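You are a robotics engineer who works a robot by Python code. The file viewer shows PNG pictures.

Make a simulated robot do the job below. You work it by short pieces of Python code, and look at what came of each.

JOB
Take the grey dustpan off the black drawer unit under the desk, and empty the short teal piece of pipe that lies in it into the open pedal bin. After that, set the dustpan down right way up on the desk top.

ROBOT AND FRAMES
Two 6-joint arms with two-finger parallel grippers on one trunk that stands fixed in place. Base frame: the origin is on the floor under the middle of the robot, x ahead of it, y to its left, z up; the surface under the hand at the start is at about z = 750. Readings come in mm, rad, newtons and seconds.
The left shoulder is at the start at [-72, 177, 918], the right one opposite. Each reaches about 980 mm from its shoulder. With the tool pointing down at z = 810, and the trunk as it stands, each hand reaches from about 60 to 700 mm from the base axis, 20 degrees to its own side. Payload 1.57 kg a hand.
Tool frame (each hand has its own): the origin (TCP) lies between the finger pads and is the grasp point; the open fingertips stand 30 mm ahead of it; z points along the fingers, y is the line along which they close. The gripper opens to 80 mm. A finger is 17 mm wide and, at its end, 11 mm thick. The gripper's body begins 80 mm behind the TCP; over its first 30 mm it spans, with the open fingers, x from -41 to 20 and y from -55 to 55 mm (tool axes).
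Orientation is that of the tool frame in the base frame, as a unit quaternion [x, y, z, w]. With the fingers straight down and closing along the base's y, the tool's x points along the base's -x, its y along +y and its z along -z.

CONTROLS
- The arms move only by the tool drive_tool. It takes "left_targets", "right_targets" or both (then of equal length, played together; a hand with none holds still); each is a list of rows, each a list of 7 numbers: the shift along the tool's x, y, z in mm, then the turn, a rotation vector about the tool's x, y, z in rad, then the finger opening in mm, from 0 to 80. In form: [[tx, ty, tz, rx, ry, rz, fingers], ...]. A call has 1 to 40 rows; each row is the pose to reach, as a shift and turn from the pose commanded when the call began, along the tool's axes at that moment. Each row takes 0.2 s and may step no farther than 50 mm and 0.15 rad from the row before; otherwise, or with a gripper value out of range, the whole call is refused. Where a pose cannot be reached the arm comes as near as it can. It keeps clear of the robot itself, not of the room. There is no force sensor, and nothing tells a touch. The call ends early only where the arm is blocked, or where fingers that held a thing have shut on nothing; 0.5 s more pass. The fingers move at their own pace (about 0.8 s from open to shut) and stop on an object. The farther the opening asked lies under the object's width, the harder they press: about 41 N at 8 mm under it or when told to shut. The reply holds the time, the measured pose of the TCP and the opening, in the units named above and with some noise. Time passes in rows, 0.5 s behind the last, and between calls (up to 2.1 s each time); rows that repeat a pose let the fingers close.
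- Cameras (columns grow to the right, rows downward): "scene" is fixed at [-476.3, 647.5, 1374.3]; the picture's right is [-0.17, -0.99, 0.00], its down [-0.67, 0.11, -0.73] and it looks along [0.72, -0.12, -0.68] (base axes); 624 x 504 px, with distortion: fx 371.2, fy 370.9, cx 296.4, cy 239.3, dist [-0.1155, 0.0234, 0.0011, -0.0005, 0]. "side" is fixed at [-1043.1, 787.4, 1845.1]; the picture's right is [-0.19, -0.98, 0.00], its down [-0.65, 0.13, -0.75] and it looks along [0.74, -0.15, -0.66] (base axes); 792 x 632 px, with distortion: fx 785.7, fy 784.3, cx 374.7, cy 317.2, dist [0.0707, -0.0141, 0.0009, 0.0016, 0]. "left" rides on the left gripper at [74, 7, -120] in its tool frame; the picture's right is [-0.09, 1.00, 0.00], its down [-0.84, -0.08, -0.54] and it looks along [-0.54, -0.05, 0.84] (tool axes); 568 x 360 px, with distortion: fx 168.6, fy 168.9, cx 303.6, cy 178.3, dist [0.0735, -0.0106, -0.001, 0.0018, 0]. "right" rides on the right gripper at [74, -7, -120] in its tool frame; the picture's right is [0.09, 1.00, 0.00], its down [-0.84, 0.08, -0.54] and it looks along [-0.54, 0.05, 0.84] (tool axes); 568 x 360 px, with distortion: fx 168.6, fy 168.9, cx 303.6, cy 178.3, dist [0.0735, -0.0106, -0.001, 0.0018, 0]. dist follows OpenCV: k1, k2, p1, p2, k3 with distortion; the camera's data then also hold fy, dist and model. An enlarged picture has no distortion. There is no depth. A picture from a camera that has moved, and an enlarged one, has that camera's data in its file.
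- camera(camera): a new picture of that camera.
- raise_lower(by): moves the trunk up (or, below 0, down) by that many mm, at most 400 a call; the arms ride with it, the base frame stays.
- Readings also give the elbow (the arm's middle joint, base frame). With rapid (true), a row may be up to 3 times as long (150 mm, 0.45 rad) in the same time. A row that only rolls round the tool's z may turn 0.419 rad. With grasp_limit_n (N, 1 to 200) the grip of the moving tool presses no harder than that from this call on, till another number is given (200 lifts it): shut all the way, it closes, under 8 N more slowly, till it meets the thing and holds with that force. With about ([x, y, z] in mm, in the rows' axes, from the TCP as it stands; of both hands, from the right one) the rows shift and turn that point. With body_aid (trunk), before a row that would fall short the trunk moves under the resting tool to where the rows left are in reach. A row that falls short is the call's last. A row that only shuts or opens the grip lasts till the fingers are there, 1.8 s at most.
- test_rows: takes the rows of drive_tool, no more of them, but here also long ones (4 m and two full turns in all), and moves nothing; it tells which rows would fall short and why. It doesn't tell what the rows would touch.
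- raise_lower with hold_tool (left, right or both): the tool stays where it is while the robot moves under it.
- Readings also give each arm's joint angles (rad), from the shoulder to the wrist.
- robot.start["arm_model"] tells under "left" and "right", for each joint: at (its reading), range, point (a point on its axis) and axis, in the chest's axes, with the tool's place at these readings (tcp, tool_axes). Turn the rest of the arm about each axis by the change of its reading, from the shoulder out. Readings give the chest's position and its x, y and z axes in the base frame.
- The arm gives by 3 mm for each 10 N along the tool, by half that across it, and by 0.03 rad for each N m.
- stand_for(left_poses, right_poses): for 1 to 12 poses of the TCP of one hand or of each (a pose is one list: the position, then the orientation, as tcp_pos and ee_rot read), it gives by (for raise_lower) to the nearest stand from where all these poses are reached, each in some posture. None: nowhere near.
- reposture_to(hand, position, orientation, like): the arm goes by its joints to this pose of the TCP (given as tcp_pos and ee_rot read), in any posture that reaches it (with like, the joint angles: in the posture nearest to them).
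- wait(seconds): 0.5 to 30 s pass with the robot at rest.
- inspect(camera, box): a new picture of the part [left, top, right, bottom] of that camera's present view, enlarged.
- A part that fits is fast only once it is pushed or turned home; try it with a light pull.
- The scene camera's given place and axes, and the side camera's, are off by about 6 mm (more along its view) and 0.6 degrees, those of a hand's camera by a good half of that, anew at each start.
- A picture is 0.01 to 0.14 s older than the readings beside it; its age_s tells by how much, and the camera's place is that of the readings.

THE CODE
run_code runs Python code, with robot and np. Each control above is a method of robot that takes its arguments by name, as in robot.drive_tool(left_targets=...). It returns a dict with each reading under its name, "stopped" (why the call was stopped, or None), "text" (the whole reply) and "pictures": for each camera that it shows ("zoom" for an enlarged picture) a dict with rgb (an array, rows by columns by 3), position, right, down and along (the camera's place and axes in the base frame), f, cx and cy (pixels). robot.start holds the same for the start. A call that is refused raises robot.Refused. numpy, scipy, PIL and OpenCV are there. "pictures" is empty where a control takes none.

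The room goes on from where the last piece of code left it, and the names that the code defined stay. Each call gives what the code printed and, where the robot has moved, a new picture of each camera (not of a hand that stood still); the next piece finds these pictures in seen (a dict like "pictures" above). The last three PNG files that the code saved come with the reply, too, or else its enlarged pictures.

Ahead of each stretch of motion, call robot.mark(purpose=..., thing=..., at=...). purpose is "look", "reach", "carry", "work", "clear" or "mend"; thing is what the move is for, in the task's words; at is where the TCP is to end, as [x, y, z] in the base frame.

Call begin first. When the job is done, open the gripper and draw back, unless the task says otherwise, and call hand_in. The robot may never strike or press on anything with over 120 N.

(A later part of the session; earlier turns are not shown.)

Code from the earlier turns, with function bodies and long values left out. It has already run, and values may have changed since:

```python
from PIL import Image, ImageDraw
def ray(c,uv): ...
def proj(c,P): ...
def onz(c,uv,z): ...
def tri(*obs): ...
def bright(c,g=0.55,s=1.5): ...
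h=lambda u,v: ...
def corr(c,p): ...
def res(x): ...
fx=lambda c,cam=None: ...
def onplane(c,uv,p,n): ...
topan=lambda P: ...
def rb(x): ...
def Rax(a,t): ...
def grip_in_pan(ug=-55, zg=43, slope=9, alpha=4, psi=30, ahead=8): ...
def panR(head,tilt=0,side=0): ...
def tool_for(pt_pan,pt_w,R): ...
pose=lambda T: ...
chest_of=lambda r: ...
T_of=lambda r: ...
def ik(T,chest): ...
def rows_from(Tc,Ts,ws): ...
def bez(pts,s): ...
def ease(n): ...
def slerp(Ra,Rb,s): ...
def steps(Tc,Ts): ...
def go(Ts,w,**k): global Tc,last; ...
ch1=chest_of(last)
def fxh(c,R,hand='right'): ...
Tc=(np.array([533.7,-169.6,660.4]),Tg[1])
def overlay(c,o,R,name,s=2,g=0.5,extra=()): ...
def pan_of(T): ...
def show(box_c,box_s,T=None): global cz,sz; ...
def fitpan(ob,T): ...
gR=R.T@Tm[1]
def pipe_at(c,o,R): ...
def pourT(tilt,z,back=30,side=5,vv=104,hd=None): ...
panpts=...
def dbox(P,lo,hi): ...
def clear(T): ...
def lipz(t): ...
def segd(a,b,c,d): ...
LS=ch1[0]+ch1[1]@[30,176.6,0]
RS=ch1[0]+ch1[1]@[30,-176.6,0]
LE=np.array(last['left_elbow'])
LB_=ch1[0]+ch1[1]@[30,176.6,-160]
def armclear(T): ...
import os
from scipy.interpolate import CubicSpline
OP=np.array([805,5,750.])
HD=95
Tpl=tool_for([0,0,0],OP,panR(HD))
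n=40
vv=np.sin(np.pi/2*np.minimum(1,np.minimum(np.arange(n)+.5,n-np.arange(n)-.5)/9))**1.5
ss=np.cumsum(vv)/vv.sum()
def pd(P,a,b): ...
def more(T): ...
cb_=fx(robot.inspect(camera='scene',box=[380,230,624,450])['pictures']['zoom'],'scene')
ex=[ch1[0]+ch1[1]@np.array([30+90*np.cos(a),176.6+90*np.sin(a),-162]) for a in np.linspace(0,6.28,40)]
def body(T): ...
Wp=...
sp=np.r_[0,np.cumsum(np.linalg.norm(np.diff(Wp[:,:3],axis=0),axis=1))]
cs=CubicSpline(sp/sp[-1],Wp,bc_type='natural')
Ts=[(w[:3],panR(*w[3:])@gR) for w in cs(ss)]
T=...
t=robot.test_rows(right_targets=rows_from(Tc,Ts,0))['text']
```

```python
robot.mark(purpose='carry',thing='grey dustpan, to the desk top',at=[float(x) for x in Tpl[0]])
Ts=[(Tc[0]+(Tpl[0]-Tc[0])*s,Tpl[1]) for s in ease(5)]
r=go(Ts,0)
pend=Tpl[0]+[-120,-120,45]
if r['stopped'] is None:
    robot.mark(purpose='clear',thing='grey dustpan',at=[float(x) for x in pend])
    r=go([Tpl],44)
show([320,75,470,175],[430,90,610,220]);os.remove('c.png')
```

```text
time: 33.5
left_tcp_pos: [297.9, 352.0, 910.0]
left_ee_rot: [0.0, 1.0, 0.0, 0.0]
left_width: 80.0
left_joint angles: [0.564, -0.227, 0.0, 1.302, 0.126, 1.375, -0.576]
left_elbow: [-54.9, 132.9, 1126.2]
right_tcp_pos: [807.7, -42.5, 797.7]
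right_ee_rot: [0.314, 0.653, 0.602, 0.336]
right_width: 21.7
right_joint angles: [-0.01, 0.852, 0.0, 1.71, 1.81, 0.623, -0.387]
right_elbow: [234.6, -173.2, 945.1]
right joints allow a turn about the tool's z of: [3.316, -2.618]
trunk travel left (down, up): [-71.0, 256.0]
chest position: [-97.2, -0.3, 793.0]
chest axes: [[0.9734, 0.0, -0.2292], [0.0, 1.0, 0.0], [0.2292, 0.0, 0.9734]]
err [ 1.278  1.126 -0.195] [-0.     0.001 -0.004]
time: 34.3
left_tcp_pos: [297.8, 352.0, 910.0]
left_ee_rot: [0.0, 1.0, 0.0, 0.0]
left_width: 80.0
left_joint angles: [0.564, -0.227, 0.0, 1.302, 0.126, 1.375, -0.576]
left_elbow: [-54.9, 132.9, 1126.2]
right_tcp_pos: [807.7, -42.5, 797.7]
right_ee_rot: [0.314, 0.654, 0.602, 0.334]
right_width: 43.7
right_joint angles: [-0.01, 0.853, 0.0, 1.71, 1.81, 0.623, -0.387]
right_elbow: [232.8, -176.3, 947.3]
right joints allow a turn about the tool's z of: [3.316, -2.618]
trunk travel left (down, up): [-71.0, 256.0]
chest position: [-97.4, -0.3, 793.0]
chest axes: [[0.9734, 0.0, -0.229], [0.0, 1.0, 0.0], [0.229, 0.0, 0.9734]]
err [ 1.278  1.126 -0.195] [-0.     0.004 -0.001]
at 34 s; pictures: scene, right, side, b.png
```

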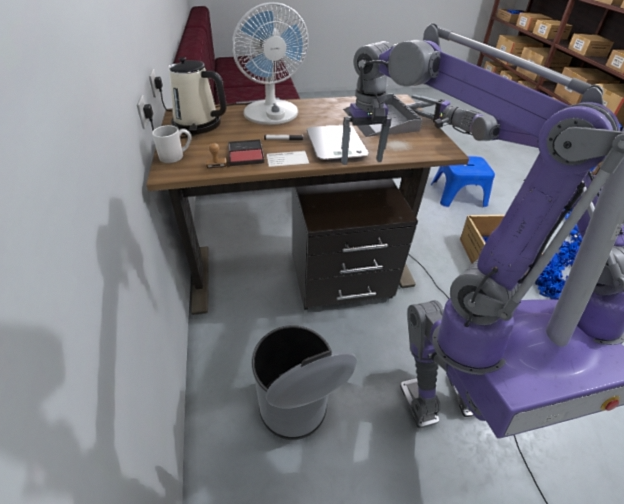

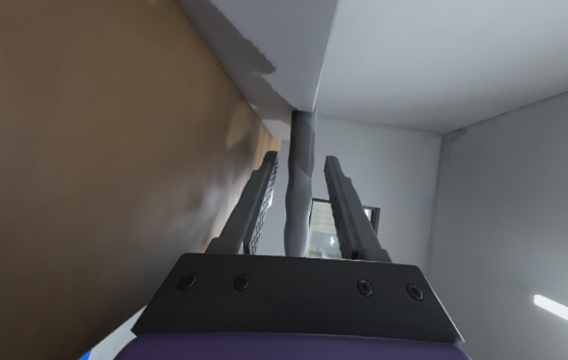

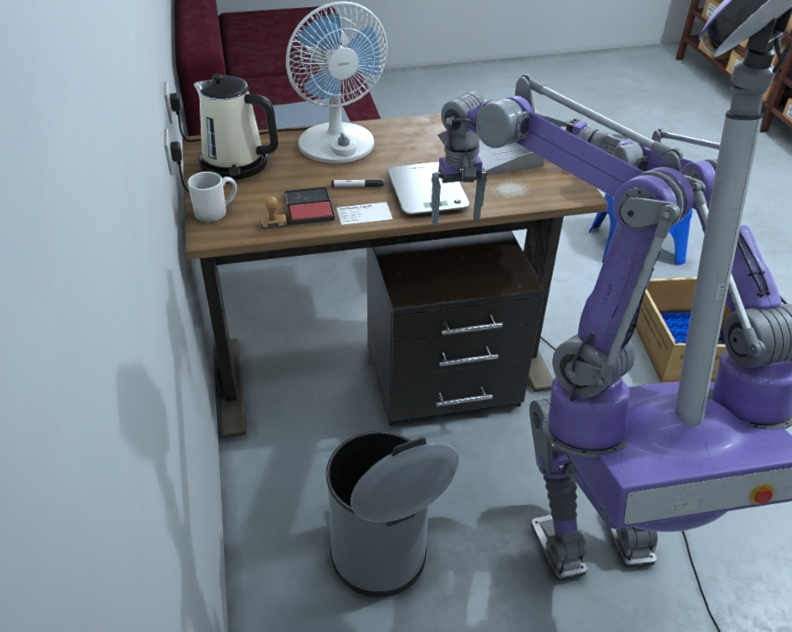

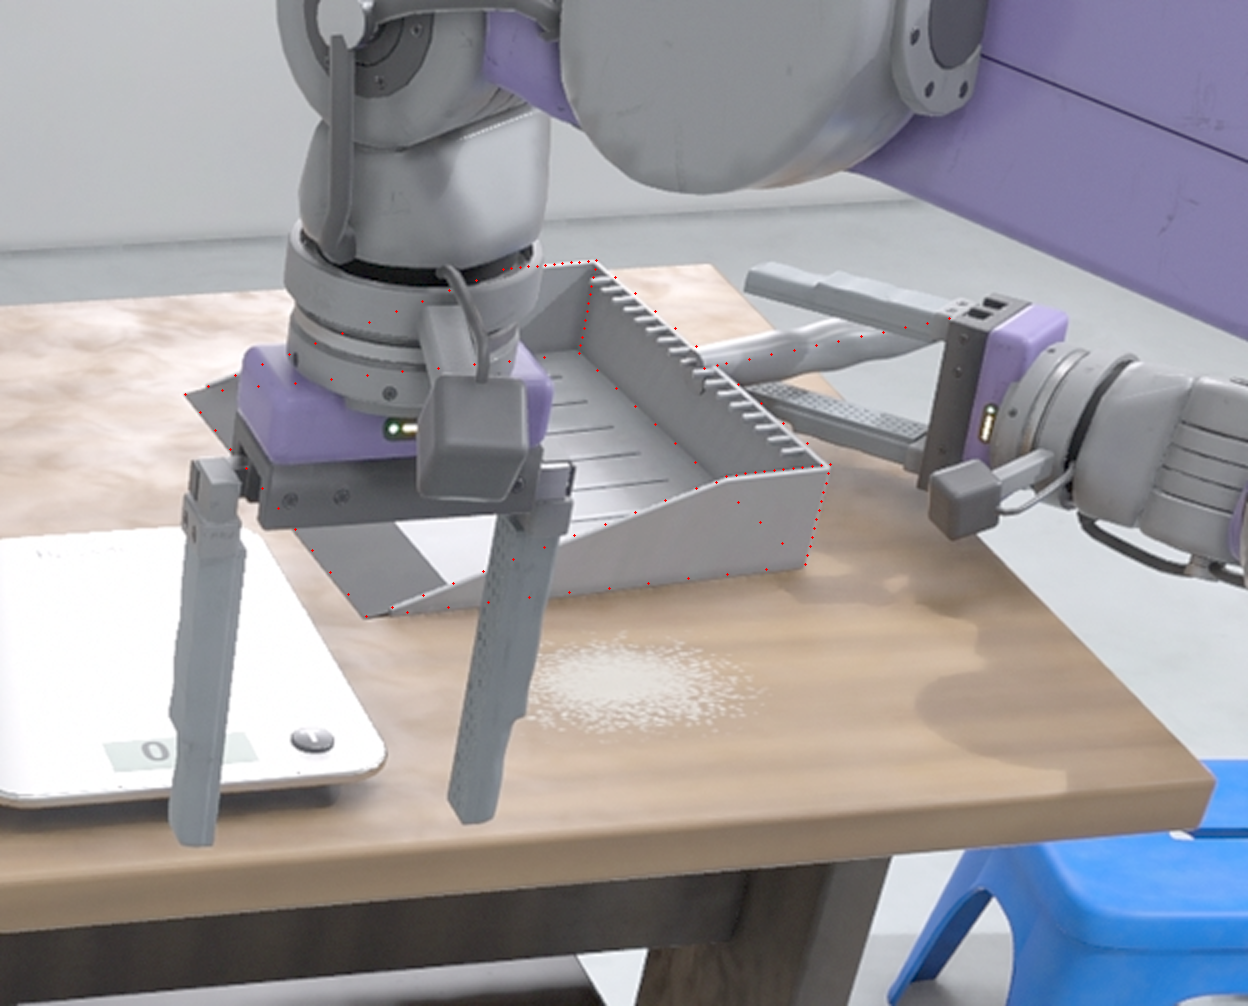

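```python
sm=lambda x:(lambda y:y*y*(3-2*y))(min(1,max(0,x)))
ds=170*ease(9)
Ts=[(Tpl[0]-d*Tpl[1][:,2]+[0,0,45*(max(0,d-65)/105)**1.6],Tpl[1]) for d in ds];ws=[44+36*sm((d-105)/65) for d in ds]
t=robot.test_rows(right_targets=rows_from(Tc,Ts,ws))['text'];print(t)
if 'every row' in t:
    robot.mark(purpose='clear',thing='grey dustpan',at=[float(x) for x in Ts[-1][0]])
    r=go(Ts,ws)
a=robot.inspect(camera='scene',box=[300,70,480,190]);b=robot.inspect(camera='left',box=[305,0,425,75]);c=robot.inspect(camera='side',box=[300,410,490,610])
```

```text
every row is in reach
time: 36.4
left_tcp_pos: [297.8, 352.0, 910.0]
left_ee_rot: [0.0, 1.0, 0.0, 0.0]
left_width: 80.0
left_joint angles: [0.564, -0.225, 0.0, 1.302, 0.126, 1.375, -0.576]
left_elbow: [-54.9, 132.9, 1126.2]
right_tcp_pos: [669.7, -142.6, 850.8]
right_ee_rot: [0.314, 0.654, 0.602, 0.334]
right_width: 79.9
right_joint angles: [0.173, 0.412, 0.0, 1.932, 1.763, 0.803, -0.328]
right_elbow: [138.2, -200.9, 1059.8]
right joints allow a turn about the tool's z of: [3.316, -2.618]
trunk travel left (down, up): [-71.0, 256.0]
chest position: [-97.4, -0.3, 793.0]
chest axes: [[0.9734, 0.0, -0.229], [0.0, 1.0, 0.0], [0.229, 0.0, 0.9734]]
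err [ 1.688 -0.621 -0.424] [-0.     0.004 -0.001]
at 36 s; pictures: scene, right, side, 104_zoom.png, 105_zoom.png, 106_zoom.png
```

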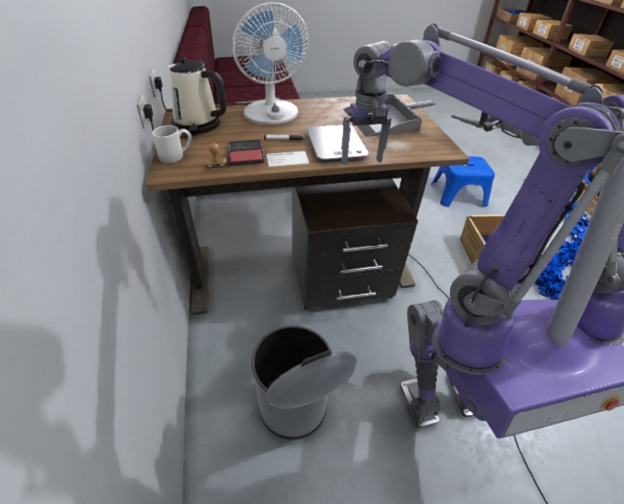

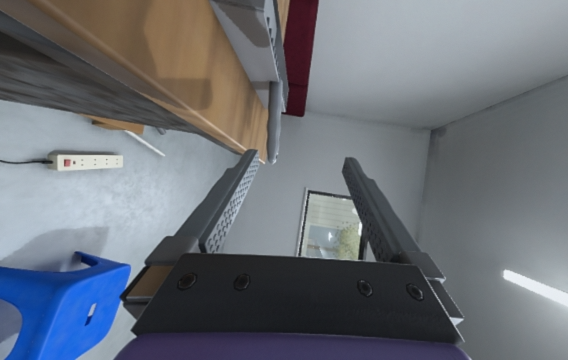

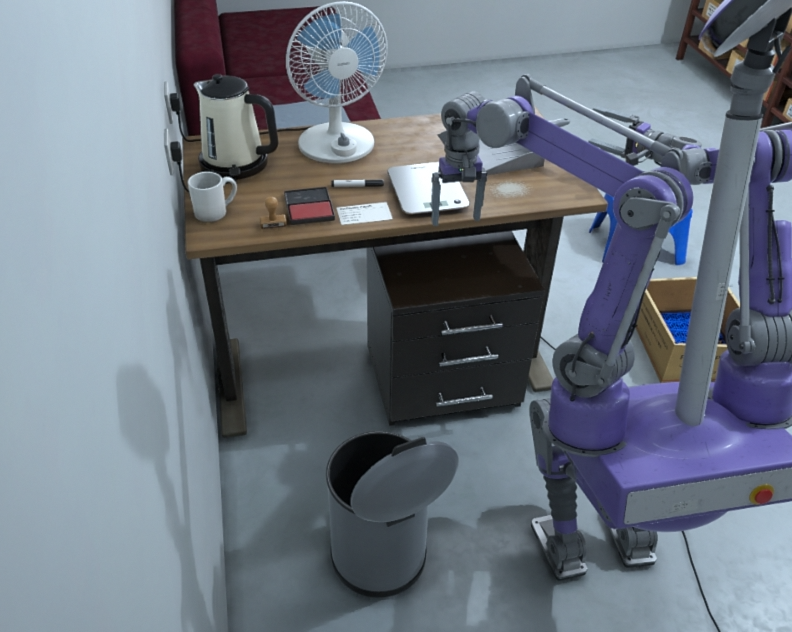

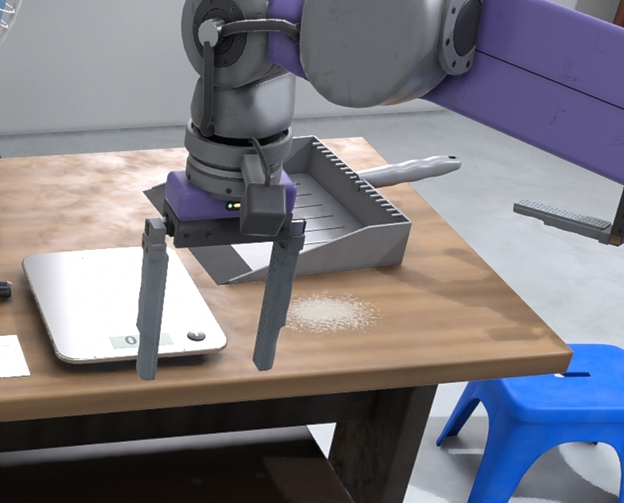

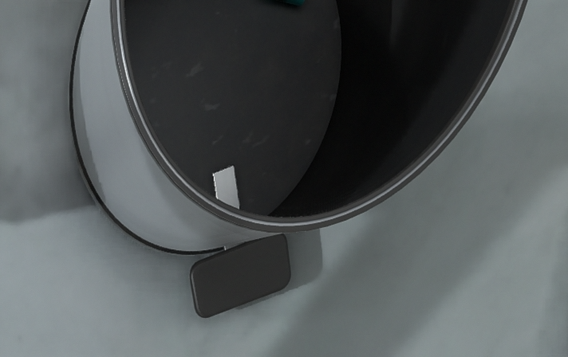

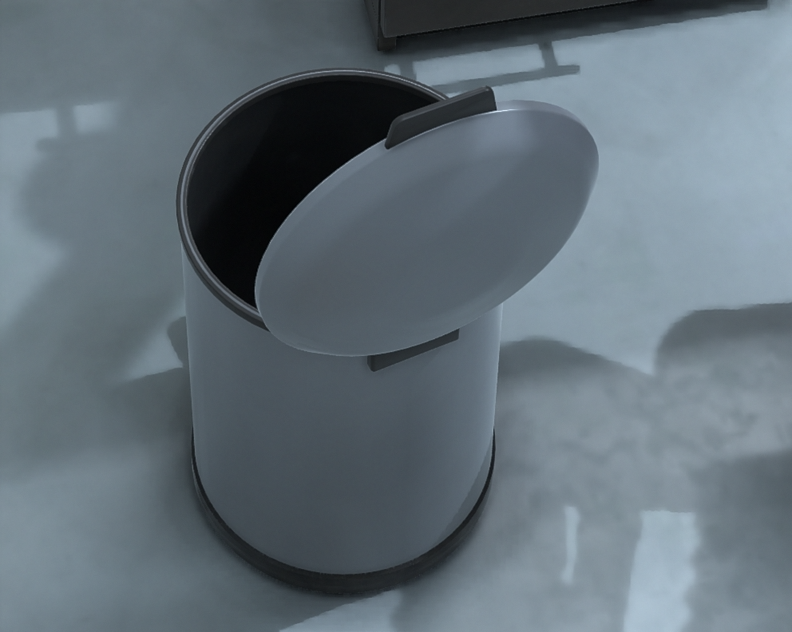

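Request:
hand_in()

```text
Handed in.
```

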